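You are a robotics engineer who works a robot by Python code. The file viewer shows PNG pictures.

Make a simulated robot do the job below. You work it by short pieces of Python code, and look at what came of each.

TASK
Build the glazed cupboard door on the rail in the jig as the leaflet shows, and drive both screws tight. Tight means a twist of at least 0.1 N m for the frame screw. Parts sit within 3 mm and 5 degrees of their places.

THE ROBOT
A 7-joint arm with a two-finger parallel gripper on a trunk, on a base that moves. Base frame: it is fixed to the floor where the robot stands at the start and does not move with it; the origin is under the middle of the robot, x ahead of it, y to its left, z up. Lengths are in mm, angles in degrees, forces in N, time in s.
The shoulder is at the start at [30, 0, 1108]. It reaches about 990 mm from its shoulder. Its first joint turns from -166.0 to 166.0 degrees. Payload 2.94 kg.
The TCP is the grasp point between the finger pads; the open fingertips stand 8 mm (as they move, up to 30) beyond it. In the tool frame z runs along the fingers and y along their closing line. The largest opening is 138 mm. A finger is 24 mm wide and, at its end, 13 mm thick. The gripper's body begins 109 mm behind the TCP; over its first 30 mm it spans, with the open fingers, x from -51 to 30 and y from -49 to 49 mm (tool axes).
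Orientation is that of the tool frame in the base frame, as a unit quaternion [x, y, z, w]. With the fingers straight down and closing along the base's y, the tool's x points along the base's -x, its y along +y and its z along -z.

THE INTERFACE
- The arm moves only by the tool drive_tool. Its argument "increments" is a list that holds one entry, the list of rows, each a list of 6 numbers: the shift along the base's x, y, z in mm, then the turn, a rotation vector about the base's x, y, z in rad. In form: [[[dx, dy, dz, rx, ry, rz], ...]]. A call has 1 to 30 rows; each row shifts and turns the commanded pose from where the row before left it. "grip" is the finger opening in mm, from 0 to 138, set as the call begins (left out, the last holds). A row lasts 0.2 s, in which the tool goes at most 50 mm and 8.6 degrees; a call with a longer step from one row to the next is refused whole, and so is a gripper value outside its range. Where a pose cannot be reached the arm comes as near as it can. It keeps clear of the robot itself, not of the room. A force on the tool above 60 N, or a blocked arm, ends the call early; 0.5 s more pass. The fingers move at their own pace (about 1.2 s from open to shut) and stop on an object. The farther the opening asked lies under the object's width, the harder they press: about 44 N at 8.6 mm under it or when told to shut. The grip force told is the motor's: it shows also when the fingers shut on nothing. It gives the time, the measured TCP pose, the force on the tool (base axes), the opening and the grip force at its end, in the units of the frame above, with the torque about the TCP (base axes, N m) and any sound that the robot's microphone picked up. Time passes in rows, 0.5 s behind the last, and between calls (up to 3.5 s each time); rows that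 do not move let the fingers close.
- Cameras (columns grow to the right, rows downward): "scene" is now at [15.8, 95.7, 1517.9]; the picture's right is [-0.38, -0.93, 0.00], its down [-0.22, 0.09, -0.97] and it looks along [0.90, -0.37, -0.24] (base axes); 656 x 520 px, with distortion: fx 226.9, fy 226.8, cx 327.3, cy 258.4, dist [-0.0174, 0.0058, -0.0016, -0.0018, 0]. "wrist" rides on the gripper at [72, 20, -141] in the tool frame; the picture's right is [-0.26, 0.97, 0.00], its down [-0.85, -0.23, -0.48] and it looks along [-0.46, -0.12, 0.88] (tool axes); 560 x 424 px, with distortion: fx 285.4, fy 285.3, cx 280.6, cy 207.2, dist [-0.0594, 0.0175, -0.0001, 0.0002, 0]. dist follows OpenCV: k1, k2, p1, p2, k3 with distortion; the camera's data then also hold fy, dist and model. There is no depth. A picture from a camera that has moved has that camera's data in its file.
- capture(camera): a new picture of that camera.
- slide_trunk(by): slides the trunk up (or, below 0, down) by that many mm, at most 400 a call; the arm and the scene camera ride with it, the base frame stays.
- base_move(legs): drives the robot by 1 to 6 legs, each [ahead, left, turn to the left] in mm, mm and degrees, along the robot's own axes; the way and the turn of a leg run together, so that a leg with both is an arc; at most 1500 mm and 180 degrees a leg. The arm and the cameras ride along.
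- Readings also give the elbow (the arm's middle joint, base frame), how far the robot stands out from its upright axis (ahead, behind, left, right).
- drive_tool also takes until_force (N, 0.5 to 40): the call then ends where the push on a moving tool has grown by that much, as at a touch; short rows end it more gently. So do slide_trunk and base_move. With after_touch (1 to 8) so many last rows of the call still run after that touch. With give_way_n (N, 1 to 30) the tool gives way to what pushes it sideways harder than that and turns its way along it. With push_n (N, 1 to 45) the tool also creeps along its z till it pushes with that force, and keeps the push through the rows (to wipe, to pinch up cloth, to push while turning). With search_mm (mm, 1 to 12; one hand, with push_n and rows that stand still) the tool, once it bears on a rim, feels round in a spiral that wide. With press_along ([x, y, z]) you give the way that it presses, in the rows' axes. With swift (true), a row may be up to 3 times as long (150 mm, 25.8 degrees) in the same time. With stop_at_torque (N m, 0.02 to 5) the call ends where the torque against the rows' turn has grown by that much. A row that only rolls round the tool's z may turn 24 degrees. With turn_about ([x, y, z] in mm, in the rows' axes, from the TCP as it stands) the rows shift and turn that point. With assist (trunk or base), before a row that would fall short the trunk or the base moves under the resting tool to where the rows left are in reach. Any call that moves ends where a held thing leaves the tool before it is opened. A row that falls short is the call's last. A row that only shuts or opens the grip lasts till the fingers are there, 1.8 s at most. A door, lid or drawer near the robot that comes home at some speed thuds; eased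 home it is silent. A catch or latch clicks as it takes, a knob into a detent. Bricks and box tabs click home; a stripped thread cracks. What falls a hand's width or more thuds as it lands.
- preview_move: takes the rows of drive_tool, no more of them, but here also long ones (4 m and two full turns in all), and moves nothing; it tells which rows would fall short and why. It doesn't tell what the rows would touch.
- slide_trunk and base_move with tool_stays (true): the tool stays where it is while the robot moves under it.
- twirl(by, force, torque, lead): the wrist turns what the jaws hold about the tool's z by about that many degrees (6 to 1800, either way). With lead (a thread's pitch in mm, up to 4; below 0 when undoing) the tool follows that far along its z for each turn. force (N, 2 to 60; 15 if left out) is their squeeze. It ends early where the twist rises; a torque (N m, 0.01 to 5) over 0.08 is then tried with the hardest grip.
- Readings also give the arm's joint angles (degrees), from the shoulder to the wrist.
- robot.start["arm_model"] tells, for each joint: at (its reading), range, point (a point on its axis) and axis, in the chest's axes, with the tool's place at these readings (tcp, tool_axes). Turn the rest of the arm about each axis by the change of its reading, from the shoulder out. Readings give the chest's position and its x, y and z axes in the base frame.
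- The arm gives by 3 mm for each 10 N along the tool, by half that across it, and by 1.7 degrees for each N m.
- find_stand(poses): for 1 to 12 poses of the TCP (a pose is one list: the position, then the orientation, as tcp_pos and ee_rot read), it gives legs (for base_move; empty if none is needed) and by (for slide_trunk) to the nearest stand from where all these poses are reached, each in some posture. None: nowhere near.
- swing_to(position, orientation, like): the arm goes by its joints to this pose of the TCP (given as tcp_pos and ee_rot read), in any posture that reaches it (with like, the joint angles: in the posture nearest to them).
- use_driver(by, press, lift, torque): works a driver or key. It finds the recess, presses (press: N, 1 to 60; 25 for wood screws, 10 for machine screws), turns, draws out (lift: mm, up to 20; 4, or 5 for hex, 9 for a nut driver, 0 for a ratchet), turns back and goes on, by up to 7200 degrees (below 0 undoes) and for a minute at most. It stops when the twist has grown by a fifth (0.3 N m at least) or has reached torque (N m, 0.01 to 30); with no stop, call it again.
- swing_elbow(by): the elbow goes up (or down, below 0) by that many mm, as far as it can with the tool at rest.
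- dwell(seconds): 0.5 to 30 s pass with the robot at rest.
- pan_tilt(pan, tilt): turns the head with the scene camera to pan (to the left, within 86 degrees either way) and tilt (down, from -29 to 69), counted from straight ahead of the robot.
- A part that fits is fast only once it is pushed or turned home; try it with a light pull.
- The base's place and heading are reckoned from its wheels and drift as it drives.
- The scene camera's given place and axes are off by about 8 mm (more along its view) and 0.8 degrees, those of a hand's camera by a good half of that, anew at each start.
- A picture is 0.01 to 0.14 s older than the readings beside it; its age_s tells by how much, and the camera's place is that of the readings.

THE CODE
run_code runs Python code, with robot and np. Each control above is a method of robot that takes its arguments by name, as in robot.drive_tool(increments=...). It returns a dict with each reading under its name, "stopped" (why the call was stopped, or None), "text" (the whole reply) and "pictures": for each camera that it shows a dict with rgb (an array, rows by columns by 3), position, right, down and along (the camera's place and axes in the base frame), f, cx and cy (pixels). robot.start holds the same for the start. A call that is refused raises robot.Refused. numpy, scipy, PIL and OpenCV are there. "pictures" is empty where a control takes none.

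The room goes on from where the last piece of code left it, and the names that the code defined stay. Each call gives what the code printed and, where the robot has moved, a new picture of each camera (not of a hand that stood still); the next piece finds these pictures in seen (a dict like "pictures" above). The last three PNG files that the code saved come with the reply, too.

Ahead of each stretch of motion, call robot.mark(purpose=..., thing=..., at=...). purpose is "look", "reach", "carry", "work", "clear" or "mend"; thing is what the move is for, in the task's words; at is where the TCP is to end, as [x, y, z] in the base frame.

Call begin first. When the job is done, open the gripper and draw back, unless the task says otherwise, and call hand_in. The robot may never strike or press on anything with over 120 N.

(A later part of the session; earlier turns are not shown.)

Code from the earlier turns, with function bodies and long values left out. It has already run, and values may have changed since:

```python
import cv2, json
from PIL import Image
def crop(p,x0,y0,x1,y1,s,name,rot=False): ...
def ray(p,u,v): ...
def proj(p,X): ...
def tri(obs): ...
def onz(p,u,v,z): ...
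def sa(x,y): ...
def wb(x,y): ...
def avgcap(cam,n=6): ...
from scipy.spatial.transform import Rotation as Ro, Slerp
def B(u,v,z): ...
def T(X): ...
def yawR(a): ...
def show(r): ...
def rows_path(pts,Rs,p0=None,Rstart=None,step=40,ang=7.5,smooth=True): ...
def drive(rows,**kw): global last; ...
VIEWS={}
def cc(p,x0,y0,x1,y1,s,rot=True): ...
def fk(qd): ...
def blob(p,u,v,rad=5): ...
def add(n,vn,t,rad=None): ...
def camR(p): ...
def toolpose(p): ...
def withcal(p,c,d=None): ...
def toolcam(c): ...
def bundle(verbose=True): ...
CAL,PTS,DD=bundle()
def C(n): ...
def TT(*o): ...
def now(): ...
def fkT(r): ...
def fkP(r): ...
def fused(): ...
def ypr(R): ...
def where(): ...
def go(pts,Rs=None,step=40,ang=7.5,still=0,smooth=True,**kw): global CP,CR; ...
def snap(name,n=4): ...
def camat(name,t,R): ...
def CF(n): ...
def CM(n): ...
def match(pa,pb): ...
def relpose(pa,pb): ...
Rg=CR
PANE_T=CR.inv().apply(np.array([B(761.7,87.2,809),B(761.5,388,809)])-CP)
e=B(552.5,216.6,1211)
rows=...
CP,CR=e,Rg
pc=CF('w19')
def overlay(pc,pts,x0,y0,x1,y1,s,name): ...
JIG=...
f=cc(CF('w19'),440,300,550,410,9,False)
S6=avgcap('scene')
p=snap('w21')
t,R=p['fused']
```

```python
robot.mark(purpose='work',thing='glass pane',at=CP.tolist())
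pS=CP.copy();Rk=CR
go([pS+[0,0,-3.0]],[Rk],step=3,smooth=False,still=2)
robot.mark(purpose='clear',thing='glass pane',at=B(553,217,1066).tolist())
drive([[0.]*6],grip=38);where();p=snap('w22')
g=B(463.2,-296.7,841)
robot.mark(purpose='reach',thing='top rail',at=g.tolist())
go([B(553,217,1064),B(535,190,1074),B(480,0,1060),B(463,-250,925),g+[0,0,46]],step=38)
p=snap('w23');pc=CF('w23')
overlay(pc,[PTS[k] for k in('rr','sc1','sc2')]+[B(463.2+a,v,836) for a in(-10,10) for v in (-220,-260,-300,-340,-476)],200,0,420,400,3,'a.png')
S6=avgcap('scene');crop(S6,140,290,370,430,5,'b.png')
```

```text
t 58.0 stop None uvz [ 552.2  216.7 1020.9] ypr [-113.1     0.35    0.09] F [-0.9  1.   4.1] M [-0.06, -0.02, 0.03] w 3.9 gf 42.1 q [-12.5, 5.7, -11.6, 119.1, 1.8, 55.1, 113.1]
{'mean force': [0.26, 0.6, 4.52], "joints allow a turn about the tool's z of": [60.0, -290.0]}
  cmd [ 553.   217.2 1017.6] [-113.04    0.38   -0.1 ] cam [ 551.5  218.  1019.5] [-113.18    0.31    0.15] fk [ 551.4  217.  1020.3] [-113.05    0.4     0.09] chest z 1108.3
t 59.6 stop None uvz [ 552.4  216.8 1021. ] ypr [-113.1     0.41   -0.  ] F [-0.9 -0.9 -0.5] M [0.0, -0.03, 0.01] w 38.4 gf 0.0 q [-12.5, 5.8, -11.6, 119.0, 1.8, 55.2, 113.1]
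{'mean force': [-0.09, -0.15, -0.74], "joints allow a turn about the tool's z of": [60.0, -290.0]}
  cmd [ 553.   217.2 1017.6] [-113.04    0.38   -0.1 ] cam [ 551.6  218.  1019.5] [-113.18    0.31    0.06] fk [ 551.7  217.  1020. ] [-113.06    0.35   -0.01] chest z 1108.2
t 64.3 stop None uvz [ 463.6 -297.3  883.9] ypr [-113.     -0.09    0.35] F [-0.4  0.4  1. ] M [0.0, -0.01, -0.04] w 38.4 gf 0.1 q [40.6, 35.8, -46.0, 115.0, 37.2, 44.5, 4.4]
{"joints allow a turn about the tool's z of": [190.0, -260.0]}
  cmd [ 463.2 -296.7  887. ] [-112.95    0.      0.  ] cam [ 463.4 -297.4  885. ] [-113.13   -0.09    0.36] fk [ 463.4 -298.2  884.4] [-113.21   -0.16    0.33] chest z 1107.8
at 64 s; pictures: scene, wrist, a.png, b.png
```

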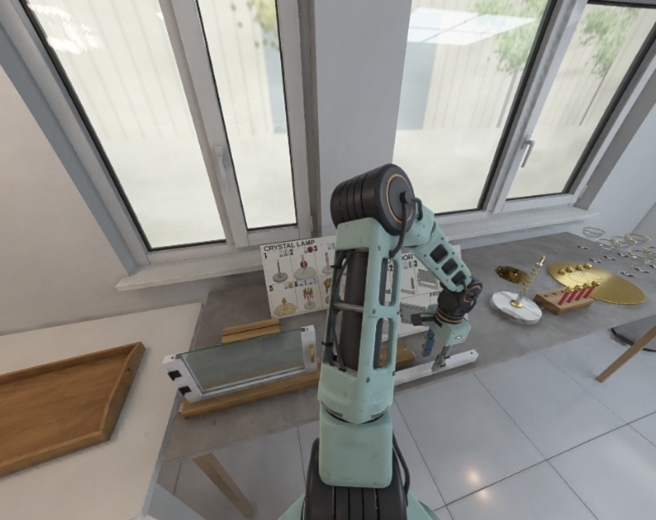

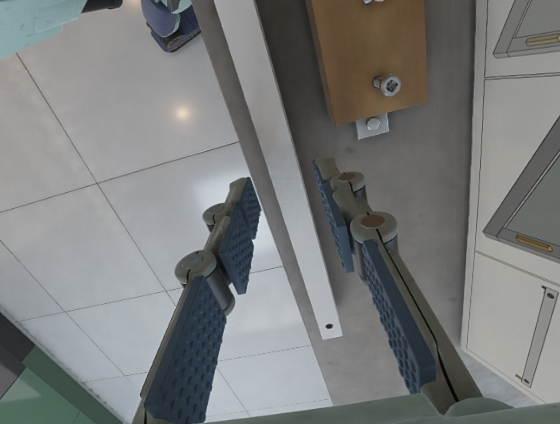

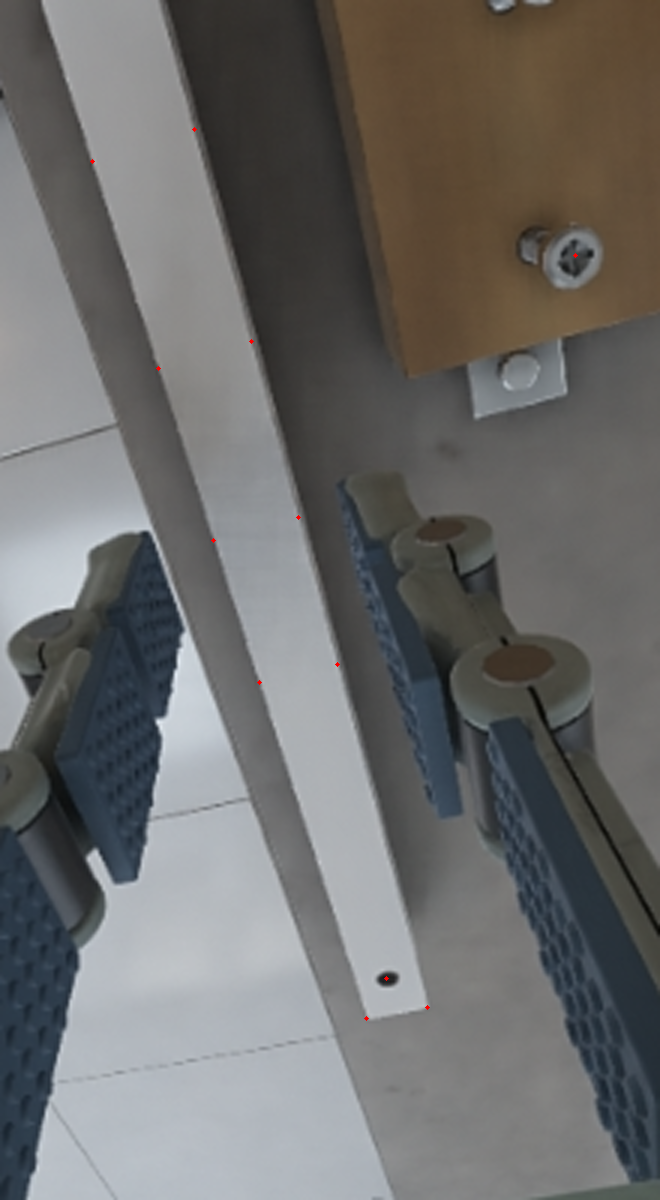

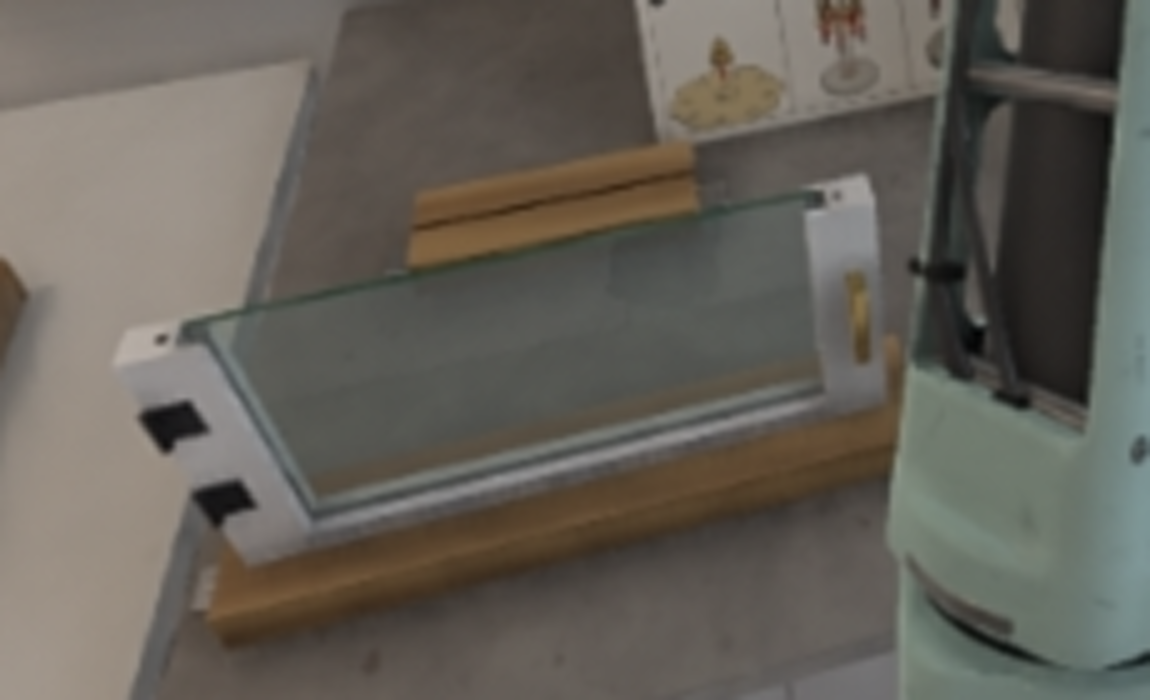

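```python
crop(VIEWS['w23'],362,62,414,108,18,'a.png')
CP,CR=fused()
g=B(463.2,-296.7,840)
go([g+[0,0,20],g],step=18,grip=34)
p=snap('w24');crop(p,370,50,470,150,9,'b.png')
drive([[0.]*6],grip=0);where()
p=snap('w25');pc=CF('w25')
overlay(pc,[PTS[k] for k in('rr','sc1','sc2')]+[B(463.2+a,v,836) for a in(-10,10) for v in (-220,-260,-300,-340,-476)],200,0,460,400,3,'c.png')
```

```text
t 65.6 stop None uvz [ 462.6 -295.8  840.4] ypr [-113.     -0.03   -0.16] F [-0.8  0.   0.3] M [0.0, -0.05, -0.01] w 33.8 gf 0.1 q [43.9, 40.3, -41.3, 115.7, 41.5, 39.8, 1.2]
{"joints allow a turn about the tool's z of": [190.0, -260.0]}
  cmd [ 463.2 -296.7  840. ] [-112.95    0.      0.  ] cam [ 462.9 -295.6  841.4] [-113.07    0.     -0.16] fk [ 462.  -295.5  841.1] [-113.09    0.02   -0.22] chest z 1107.8
t 66.4 stop None uvz [ 462.8 -296.   840.3] ypr [-113.     -0.03   -0.16] F [ 0.8 -0.5  0.4] M [-0.02, -0.01, 0.03] w 20.3 gf 43.0 q [43.9, 40.3, -41.3, 115.6, 41.5, 39.8, 1.2]
{'mean force': [-0.01, -0.04, -0.18], "joints allow a turn about the tool's z of": [190.0, -260.0]}
  cmd [ 463.2 -296.7  840. ] [-112.95    0.      0.  ] cam [ 463.2 -295.6  841.3] [-113.07   -0.01   -0.16] fk [ 462.8 -296.3  841.4] [-113.05   -0.06   -0.17] chest z 1107.8
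at 66 s; pictures: scene, wrist, a.png, b.png, c.png
```

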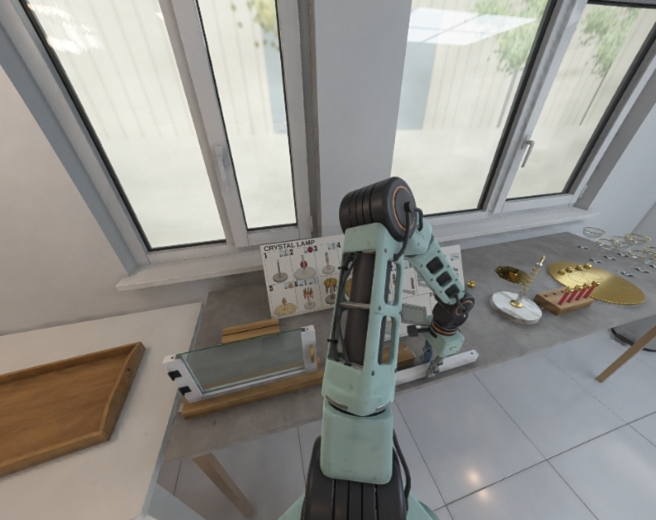

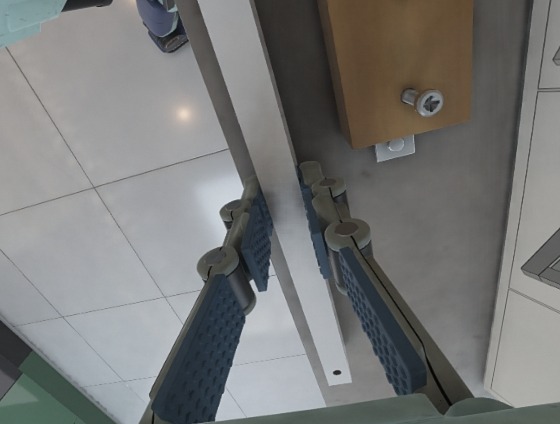

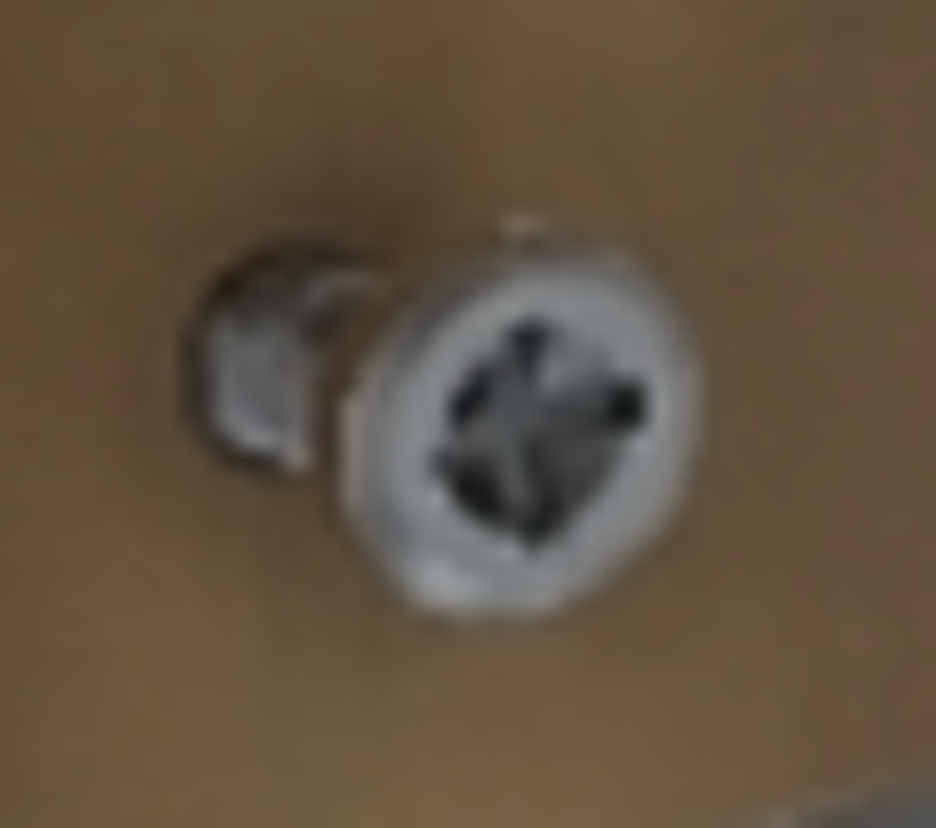

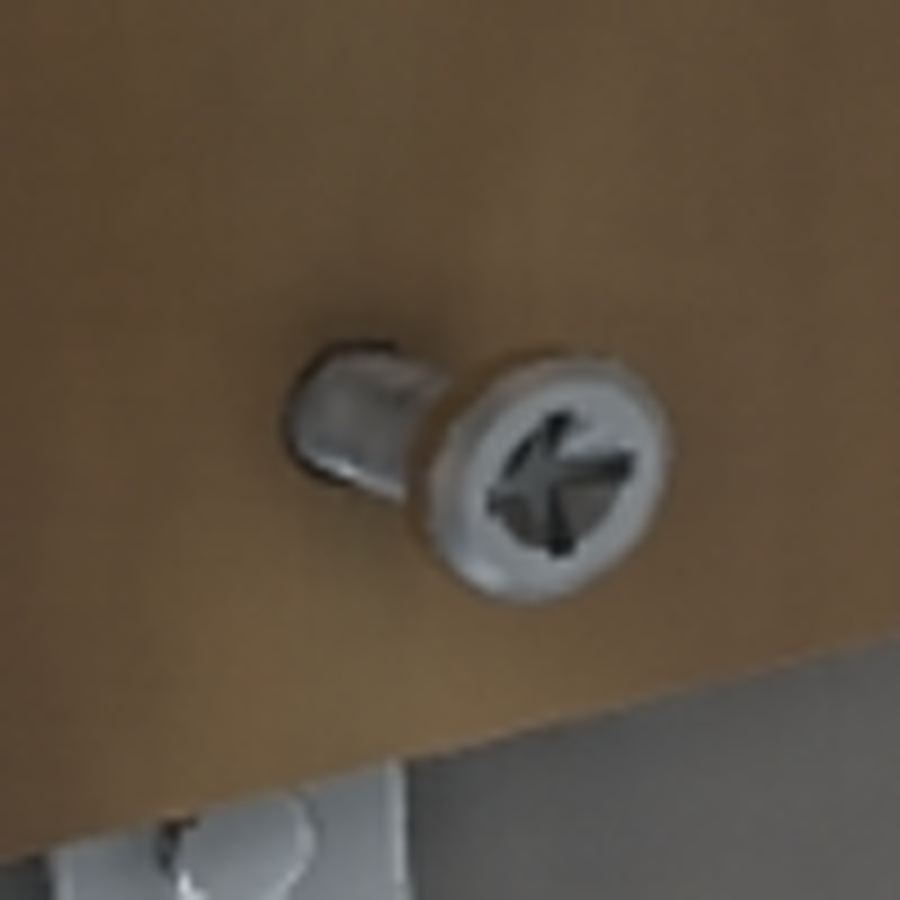

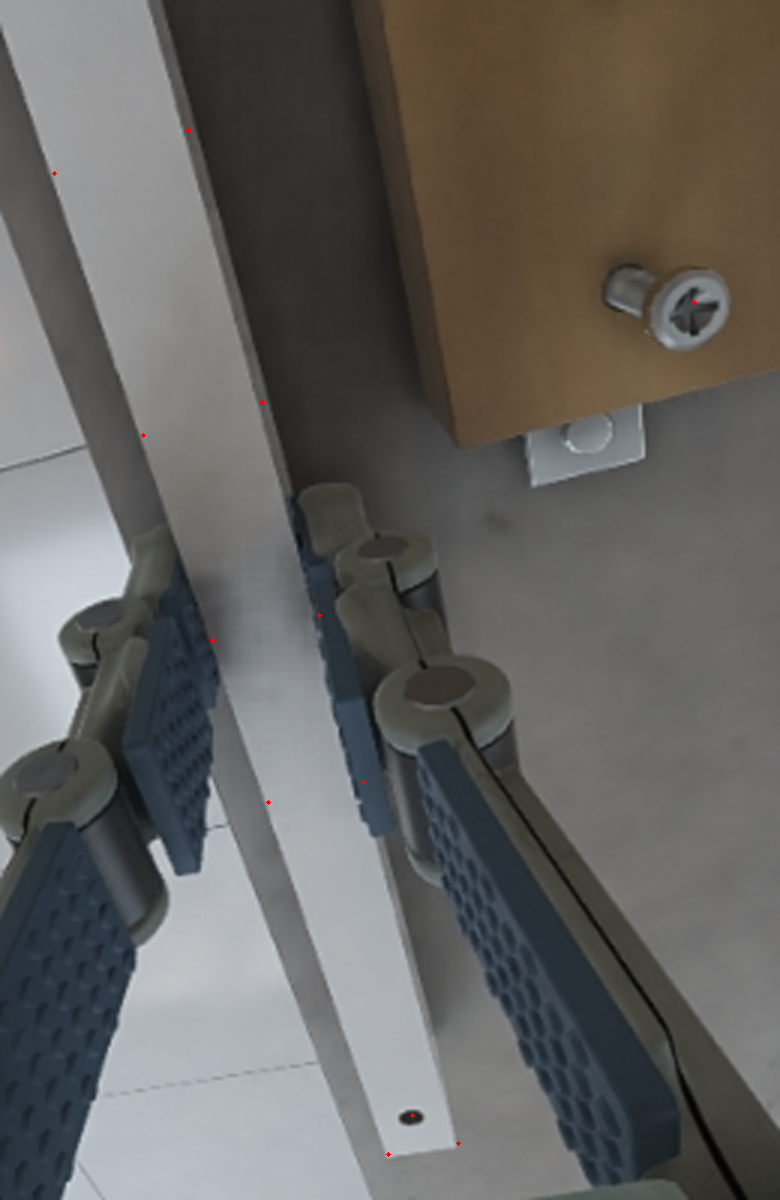

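```python
pc=CF('w25');t,R=VIEWS['w25']['fused']
h=blob(pc,336.7,372,6);RR_T=R.inv().apply(onz(pc,*h,836)-t);print(h,RR_T)
f=cc(pc,200,0,460,400,3,False)
for xy in[(0,30),(152,0),(386,1157),(456,1149)]: print(R.inv().apply(onz(*f(*xy),836)-t).round(1))
a=cc(CF('w23'),362,62,414,108,18,False);b=cc(CF('w24'),370,50,470,150,9,False)
print('sc2',TT(a(538,432),b(560,485),(CF('w15'),323,329),(C('w2'),192.5,157.2),(C('w1'),283.86,225.29)))
print(T(onz(*a(538,432),853.5)),T(onz(*b(560,485),853.5)),T(onz(*b(355,412),829)),T(onz(*a(290,355),829)))
crop(VIEWS['w22'],305,340,375,400,12,'a.png')
pts=[]
for du,dz in[(20,18),(26,18)]: pts+=[t+R.apply(RR_T+[a_,du+b_,33+dz]) for a_,b_ in[(0,0),(-18,-10),(-18,10)]]
overlay(pc,pts,280,280,420,400,6,'b.png')
```

```text
(np.float64(336.60997948417355), np.float64(372.0803048065651)) [-163.56606101   -0.0925198     5.09360077]
[ 94.4 -10.7   5. ]
[92.  10.1  4.9]
[-181.3  -10.3    5.1]
[-182.8    9.6    5.1]
sc2 (array([ 533.6, -258.3,  852.2]), [0.3, 0.6, 0.7, 0.4, 0.5])
[ 533.4 -257.9  853.5] [ 533.1 -258.6  853.5] [ 533.6 -258.7  829. ] [ 533.5 -257.9  829. ]
at 66 s; pictures: a.png, b.png
```

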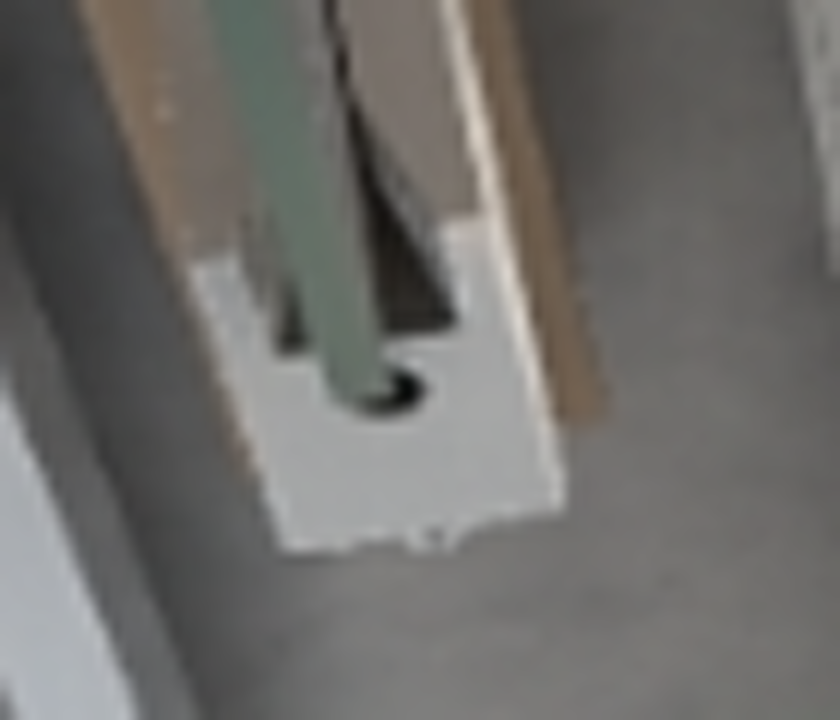

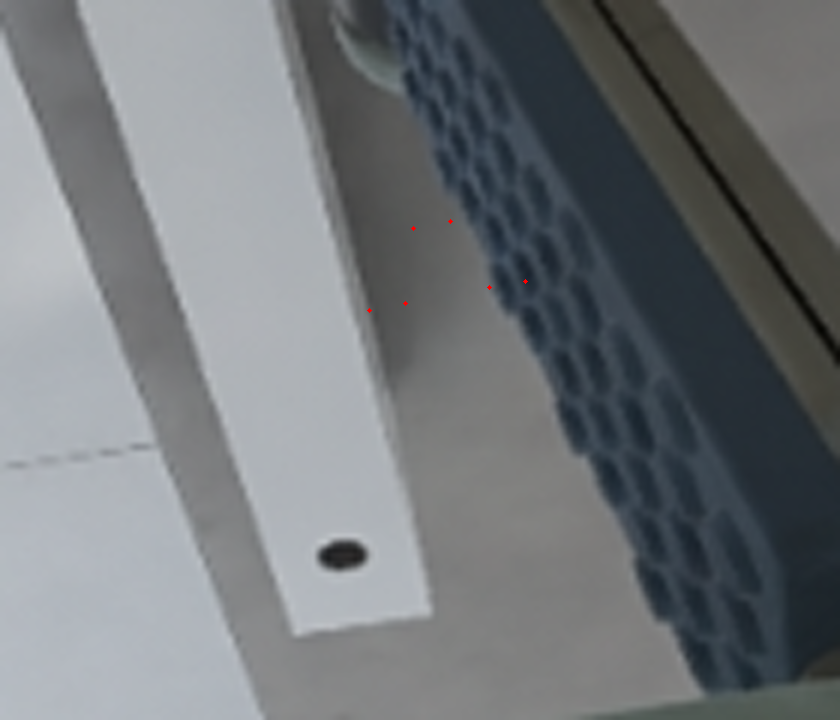

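```python
f=cc(CF('w22'),305,340,375,400,12,False);print('hole w22',T(onz(*f(383,391),1015.8)),T(onz(*f(280,555),1015.8)),T(onz(*f(563,512),1015.8)))
CP,CR=fused();Rg=Ro.from_euler('z',0.05,degrees=True)*CR
robot.mark(purpose='carry',thing='top rail',at=B(552.3,217.6,1054).tolist())
go([CP+[0,0,28],B(465,-265,910),B(495,170,1070),B(532,217.6,1076)],[CR,Rg,Rg,Rg],step=34,still=2)
p=snap('w26');pc=CF('w26')
overlay(pc,[B(552.4+a,55+b,1015.8) for a,b in[(0,0),(-10,-18),(10,-18)]],290,280,390,400,8,'a.png')
print(blob(pc,336.7,372,6))
S6=avgcap('scene');crop(S6,140,290,370,430,5,'b.png')
```

```text
hole w22 [ 551.5   56.6 1015.8] [ 541.    38.8 1015.8] [ 561.1   38.5 1015.8]
t 70.9 stop None uvz [ 530.3  215.3 1074. ] ypr [-112.75   -0.1    -0.06] F [ 0.9 -0.5 -1.5] M [0.02, -0.03, 0.04] w 20.3 gf 43.4 q [-30.4, -1.0, -27.0, 116.9, -0.5, 64.1, 116.4]
{'mean force': [0.43, 0.62, -1.67], "joints allow a turn about the tool's z of": [50.0, -290.0]}
  cmd [ 532.   217.6 1076. ] [-112.99   -0.03   -0.16] cam [ 529.8  216.6 1073.4] [-112.62   -0.1    -0.03] fk [ 529.9  216.1 1074.2] [-112.67   -0.04   -0.1 ] chest z 1108.4
(np.float64(336.50416933932013), np.float64(372.1008258499038))
at 71 s; pictures: scene, wrist, a.png, b.png
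```

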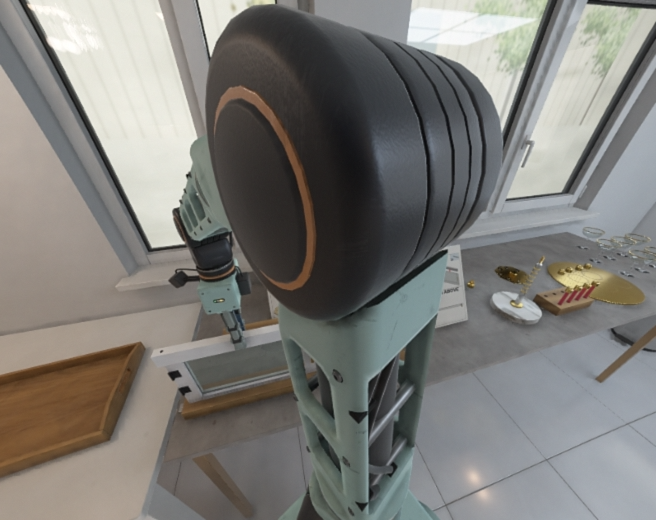

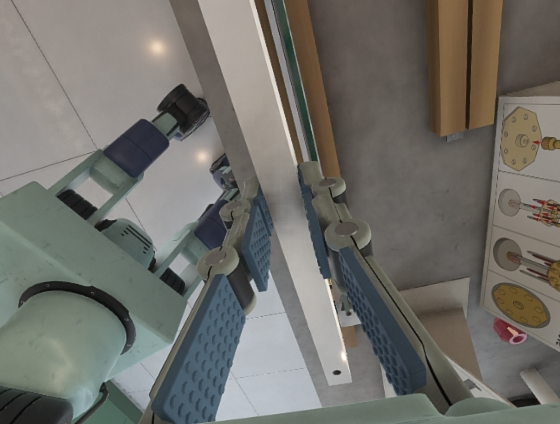

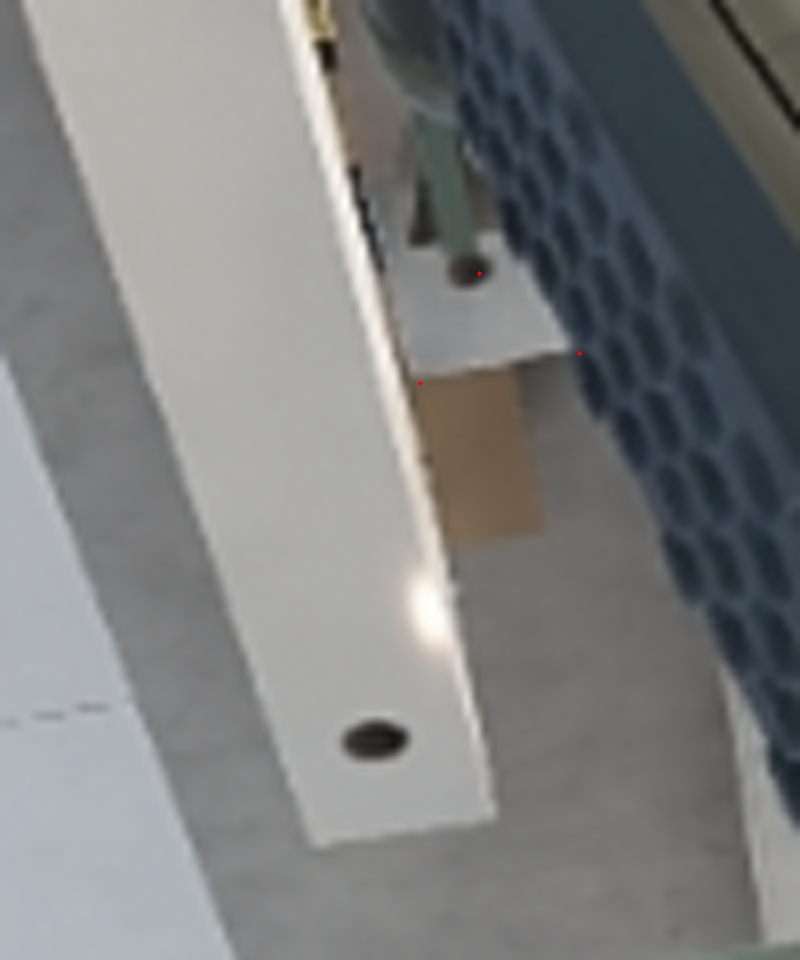

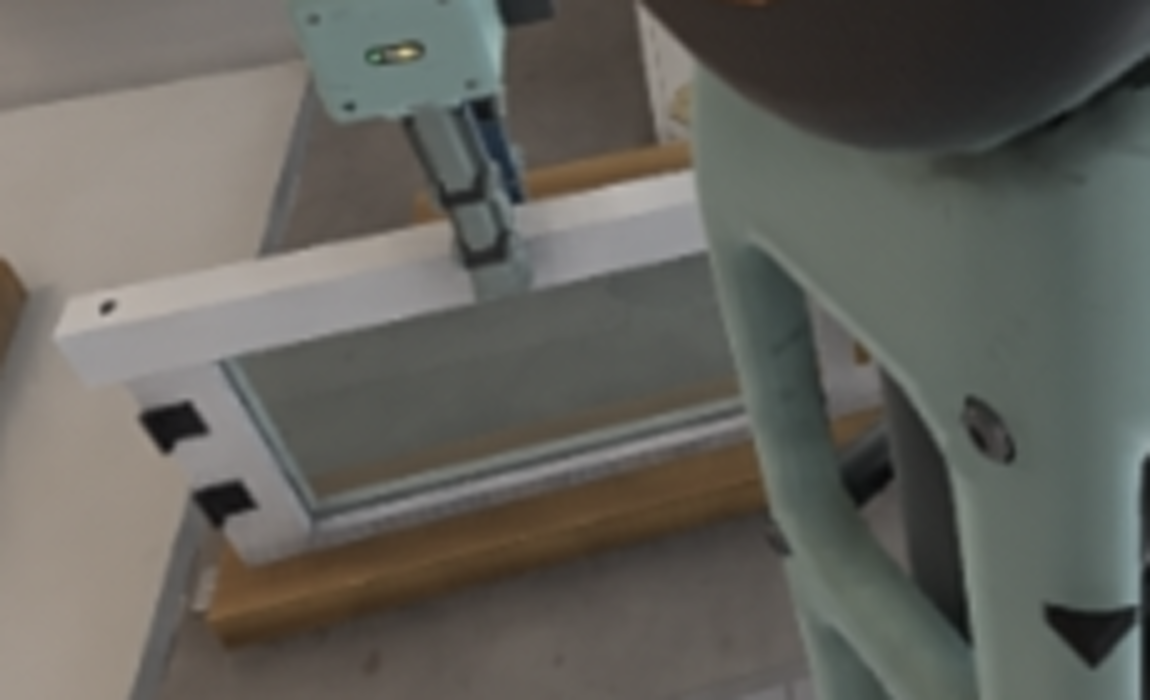

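```python
pc=CF('w26');t,R=VIEWS['w26']['fused']
f=cc(pc,290,280,390,400,8,False)
sh=onz(*f(469,271),1015.8);print('stile hole',T(sh),T(onz(*f(412,378),1015.8)),T(onz(*f(570,350),1015.8)))
def greenc(p,row,c0,c1):
    a=p['rgb'][row-1:row+2,c0:c1].astype(float).mean(0);w=a[:,1]-a[:,0];w=np.clip(w-0.3*w.max(),0,None);return c0+(w*np.arange(c1-c0)).sum()/w.sum()
for row in (3,40,80,120,150):
    c0=int(277+row*0.225);print(row,T(onz(pc,greenc(pc,row,c0-12,c0+12),row,1023.5)))
print('pane end',T(onz(*f(462,255),1023.5)))
RR_T=np.array([-163.1,-0.2,5.1]);RL_T=np.array([-163.1+323,-0.35,5.0])
print('rail holes',T(t+R.apply(RR_T)),T(t+R.apply(RL_T)))
```

```text
stile hole [ 551.3   55.8 1015.8] [ 541.6   38.1 1015.8] [ 561.3   38.  1015.8]
3 [ 551.5  309.8 1023.5]
40 [ 551.4  291.6 1023.5]
80 [ 551.3  270.1 1023.5]
120 [ 551.2  246.  1023.5]
150 [ 551.   225.9 1023.5]
pane end [ 550.7   68.  1023.5]
rail holes [ 530.6   52.9 1069. ] [ 528.9  375.9 1068.7]
at 71 s; pictures: none, as the robot has not moved
```

```python
CP,CR=fused();Rg=Ro.from_euler('z',-0.36,degrees=True)*CR
go([B(551.6,218.8,1068.5)],[Rg],step=12,still=1)
p=snap('w27');t,R=p['fused'];print('rail holes',T(t+R.apply(RR_T)),T(t+R.apply(RL_T)))
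def planeshift(na,nb,box=(350,0,500,200),z=803):
    # hand shift between two views, from the table's texture and rack, relative to what the readings say
    pa,pb=CF(na),CF(nb);A,Bb=match(pa,pb);k=(A[:,0]>box[0])&(A[:,0]<box[2])&(A[:,1]>box[1])&(A[:,1]<box[3])
    d=np.array([T(onz(pa,*a,z)-onz(pb,*b,z)) for a,b in zip(A[k],Bb[k])]);print(len(d),np.median(d,0) if len(d) else None)
planeshift('w26','w27');relpose(CF('w26'),CF('w27'))
S6=avgcap('scene');crop(S6,140,320,260,430,8,'b.png')
```

```text
t 72.1 stop None uvz [ 552.5  218.9 1069.6] ypr [-113.26   -0.13   -0.22] F [-0.1 -0.2 -2.5] M [0.02, 0.0, -0.02] w 20.3 gf 44.1 q [-29.0, 3.1, -27.9, 113.5, 1.6, 63.9, 113.7]
{"joints allow a turn about the tool's z of": [60.0, -280.0]}
  cmd [ 551.6  218.8 1068.5] [-113.04   -0.08   -0.06] cam [ 552.5  219.6 1069. ] [-113.14   -0.15   -0.17] fk [ 553.   219.5 1070.2] [-113.16   -0.06   -0.12] chest z 1108.4
rail holes [ 551.8   56.2 1064.8] [ 553.   379.2 1064.3]
9 [ 0.1 -0.6  0. ]
408 dt [ 0.  -0.5 -0.3] drot [-0.02 -0.03 -0.01] med 1.12
at 72 s; pictures: scene, wrist, b.png
```

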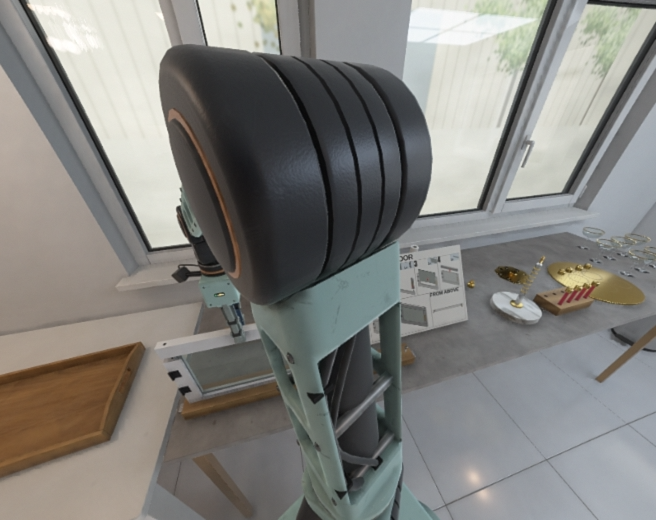

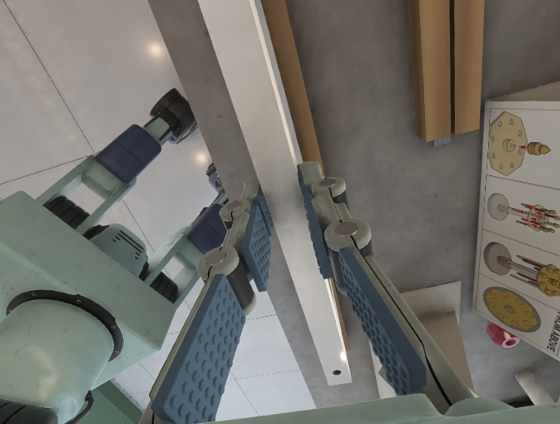

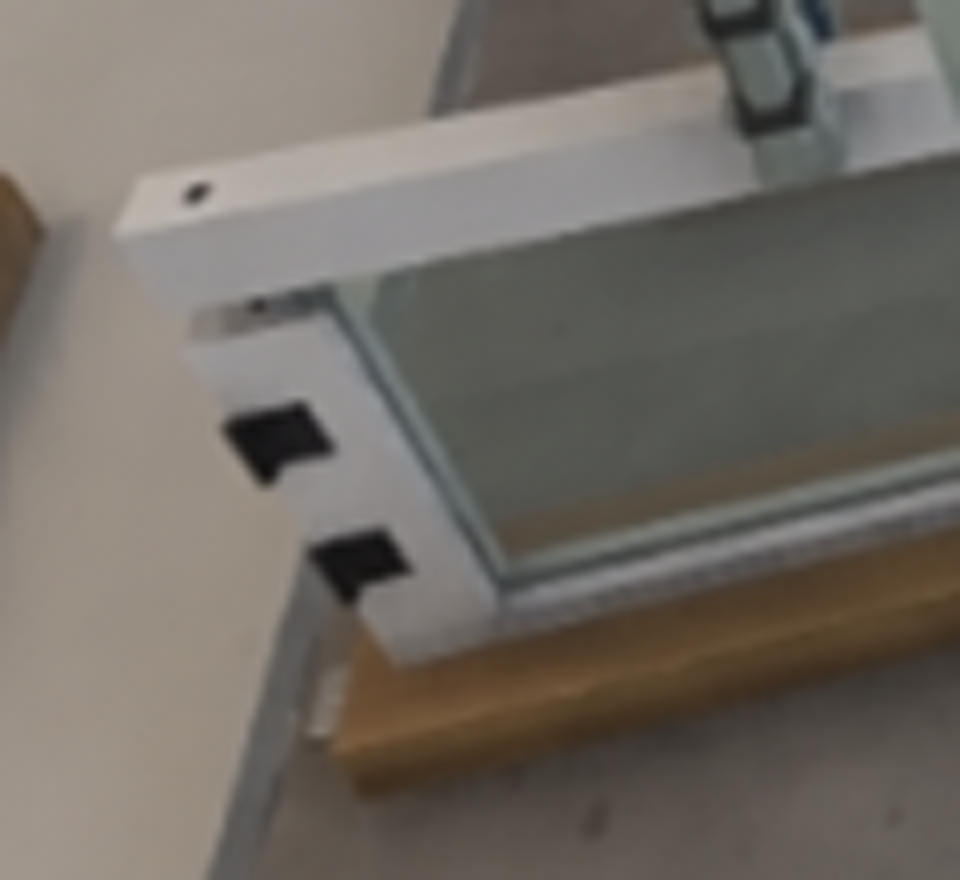

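```python
Rg=Ro.from_euler('z',0.14,degrees=True)*CR
go([CP+B(-1,0,-4),CP+B(-1,0,-23)],[Rg,Rg],step=3,smooth=False,until_force=8)
p=snap('w28');t,R=p['fused'];print('rail holes',T(t+R.apply(RR_T)),T(t+R.apply(RL_T)),blob(p,336.7,372,6))
planeshift('w26','w28')
S6=avgcap('scene');crop(S6,140,320,260,430,8,'b.png');crop(p,290,280,390,400,8,'a.png')
```

```text
t 74.1 stop stopped in row 8: the force on the tool changed by as much as was asked; the commanded pose now lies on the row's line, as far along as the tool got uvz [ 551.2  220.1 1055.8] ypr [-113.26   -0.07   -0.32] F [ 0.1 -0.6  0.6] M [0.1, -0.03, -0.03] w 20.3 gf 43.4 q [-28.7, 3.8, -27.7, 115.1, 2.1, 61.7, 113.5]
{"joints allow a turn about the tool's z of": [60.0, -280.0], 'stopped in row 8': "the force on the tool changed by as much as was asked; the commanded pose now lies on the row's line, as far along as the tool got"}
  cmd [ 551.6  220.1 1056.4] [-113.29   -0.03   -0.2 ] cam [ 552.1  220.6 1056.5] [-113.28   -0.06   -0.1 ] fk [ 551.5  219.6 1056.9] [-113.34    0.02   -0.17] chest z 1108.3
rail holes [ 550.4   57.  1051.4] [ 552.2  380.  1051.3] (np.float64(336.42980148289877), np.float64(372.1239735310531))
16 [ 0.65 -0.4   0.  ]
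at 74 s; pictures: scene, wrist, b.png, a.png
```

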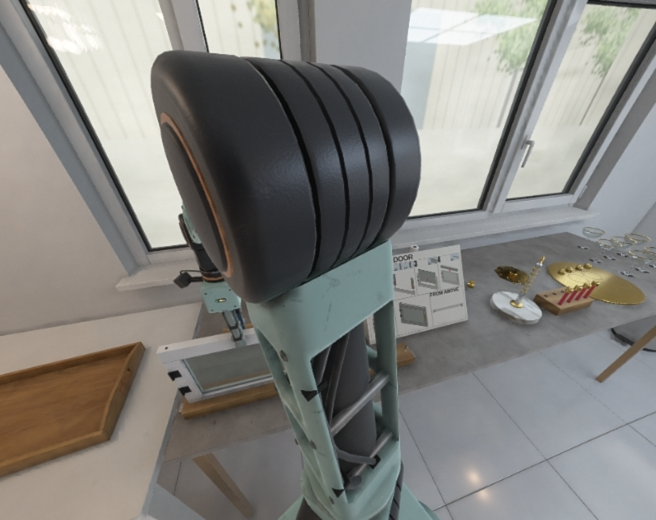

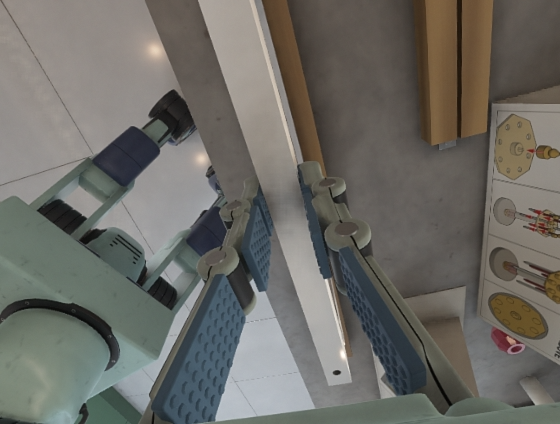

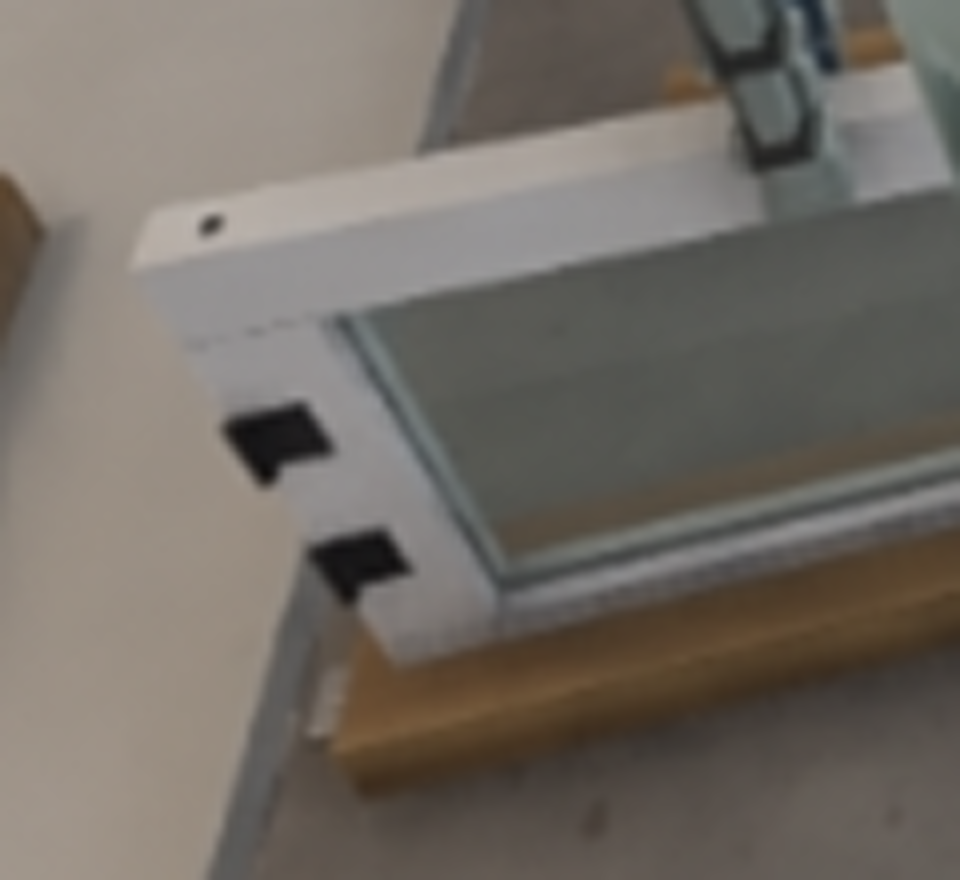

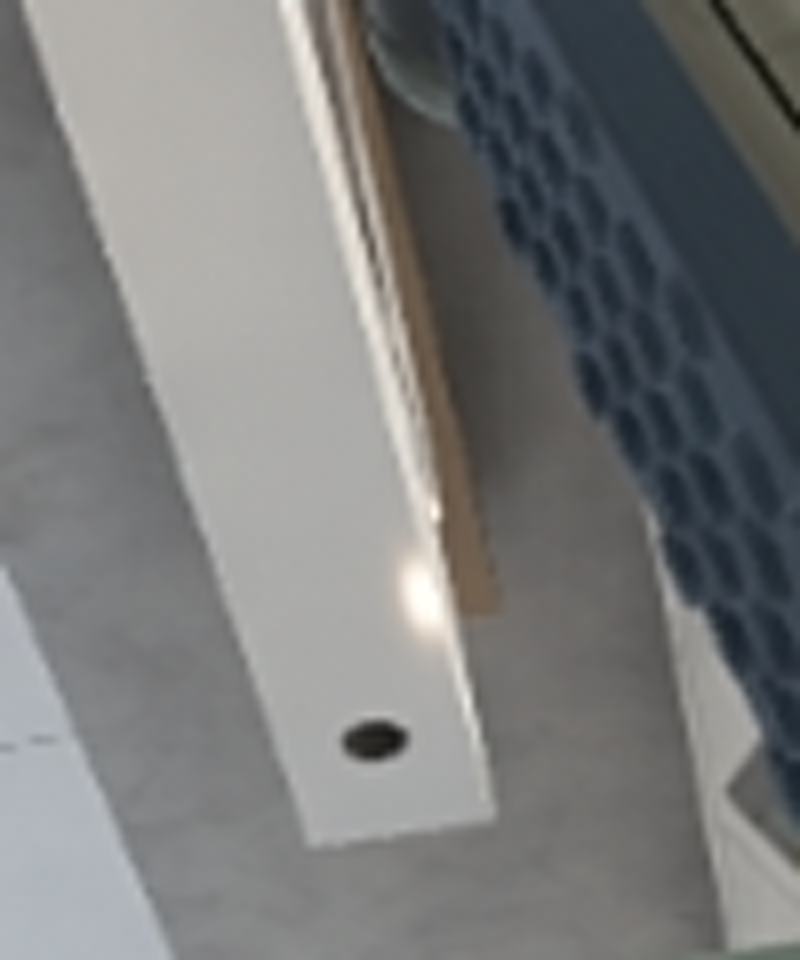

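```python
def leftedge(S):
    im=S['rgb'].astype(float);d=im[...,2]-im[...,0];out=[]
    for row in list(range(354,372))+list(range(381,387))+list(range(396,402)):
        c=int(round(156.5+(row-353.5)*0.675));a=d[row,c-4:c+5];lo,hi=a[:2].mean(),a[-2:].mean()
        out.append((row,c+4.5-np.clip((a-lo)/(hi-lo),-0.2,1.2).sum()))
    return np.array(out)
S7=avgcap('scene',12);e=leftedge(S7)
print(np.c_[e[:,0],e[:,1]-(156.5+(e[:,0]-353.5)*0.675)].round(2).tolist())
print(proj(S7,[B(542,397,1051),B(542,397,1016),B(542,397,900),B(542,398,1016),B(543,397,1016)]))
im=S7['rgb'][340:385,148:198].astype(float);d=im[...,2]-im[...,0];d=np.clip((d+25)/35*255,0,255).astype(np.uint8)
Image.fromarray(cv2.resize(d,None,fx=16,fy=16,interpolation=cv2.INTER_CUBIC)).save('a.png')
```

```text
[[354.0, 0.37], [355.0, -0.01], [356.0, -0.5], [357.0, -0.54], [358.0, -0.48], [359.0, -0.59], [360.0, -0.62], [361.0, -0.63], [362.0, -0.74], [363.0, -0.76], [364.0, -0.65], [365.0, -1.0], [366.0, -0.75], [367.0, -0.8], [368.0, -0.67], [369.0, -0.58], [370.0, -0.39], [371.0, -0.7], [381.0, -0.43], [382.0, -0.12], [383.0, -0.58], [384.0, -0.51], [385.0, -0.63], [386.0, -0.99], [396.0, -0.04], [397.0, 0.69], [398.0, 0.7], [399.0, 0.74], [400.0, -0.22], [401.0, -1.0]]
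[[153.59543337 351.90338316]
 [160.03240522 361.50655942]
 [178.34986167 388.75360989]
 [159.53466857 361.61020602]
 [160.1802273  361.11615363]]
at 74 s; pictures: a.png
```

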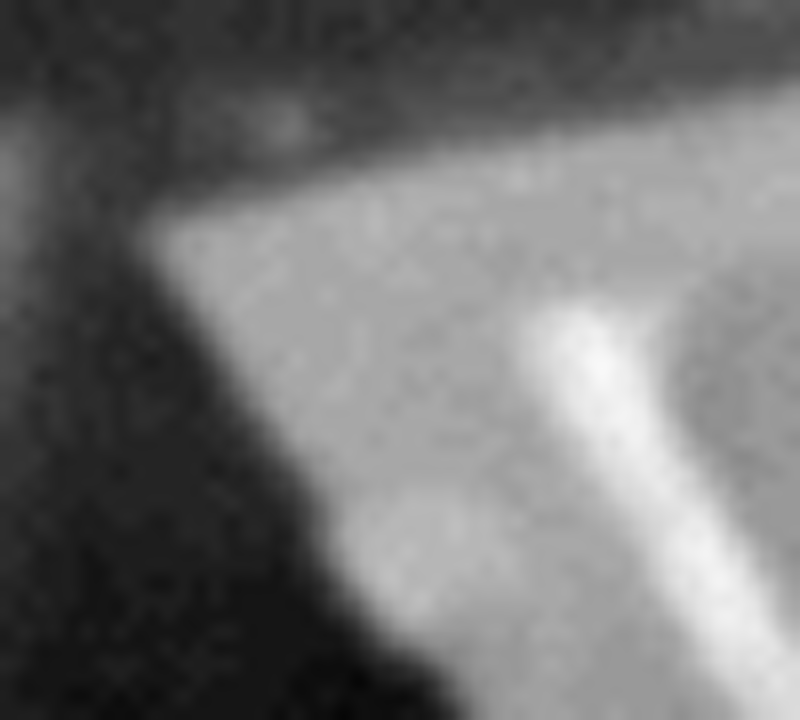

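```python
robot.mark(purpose='work',thing='top rail',at=CP.tolist())
Rk=CR
go([CP+B(0,-0.3,-4)],[Rk],step=3,smooth=False,still=2)
p=snap('w29');t,R=p['fused'];print('rail holes',T(t+R.apply(RR_T)),T(t+R.apply(RL_T)))
robot.mark(purpose='clear',thing='top rail',at=B(552,220,1100).tolist())
drive([[0.]*6],grip=40);p=snap('w30');print(blob(p,336.7,372,6))
g=B(533.3,-212.8,874)
robot.mark(purpose='reach',thing='first frame screw',at=g.tolist())
go([B(551.6,220,1096),B(548,190,1106),B(530,10,1104),B(525,-90,1040),B(533,-205,925),g+[0,0,26]],step=38)
p=snap('w31');pc=CF('w31')
overlay(pc,[PTS[k] for k in('sc1','sc2')],220,120,360,280,6,'a.png')
S6=avgcap('scene');crop(S6,140,290,370,430,5,'b.png')
```

```text
t 75.0 stop None uvz [ 551.3  220.3 1055.8] ypr [-113.26   -0.07   -0.32] F [ 0.  -0.9  8. ] M [0.05, 0.08, 0.0] w 20.3 gf 43.8 q [-28.7, 4.0, -27.7, 115.0, 2.2, 61.7, 113.4]
{'mean force': [-0.32, -0.29, 7.92], "joints allow a turn about the tool's z of": [60.0, -280.0]}
  cmd [ 551.6  219.8 1052.4] [-113.29   -0.03   -0.2 ] cam [ 552.2  220.9 1056.5] [-113.27   -0.06   -0.15] fk [ 550.7  219.6 1056.9] [-113.28    0.01   -0.21] chest z 1108.7
rail holes [ 550.3   57.2 1051.4] [ 551.9  380.2 1051.3]
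t 76.2 stop None uvz [ 551.2  220.4 1055.8] ypr [-113.26   -0.07   -0.32] F [-0.9 -0.   0.5] M [0.01, -0.02, -0.02] w 40.0 gf 0.0 q [-28.7, 3.8, -27.6, 115.1, 2.1, 61.7, 113.5]
{'mean force': [-0.34, -0.13, -0.07], "joints allow a turn about the tool's z of": [60.0, -280.0]}
(np.float64(336.7962766166805), np.float64(372.06868185933007))
t 80.0 stop None uvz [ 532.9 -213.4  899.4] ypr [-112.59   -0.1    -0.06] F [0.  0.7 0.5] M [0.02, -0.03, 0.02] w 40.0 gf 0.0 q [24.9, 32.0, -46.6, 117.3, 33.3, 44.6, 20.9]
{"joints allow a turn about the tool's z of": [180.0, -270.0]}
  cmd [ 533.3 -212.8  900. ] [-112.95    0.      0.  ] cam [ 532.6 -213.4  900.2] [-112.65    0.01   -0.04] fk [ 531.8 -214.6  900.2] [-112.66    0.04   -0.  ] chest z 1108.7
at 80 s; pictures: scene, wrist, a.png, b.png
```

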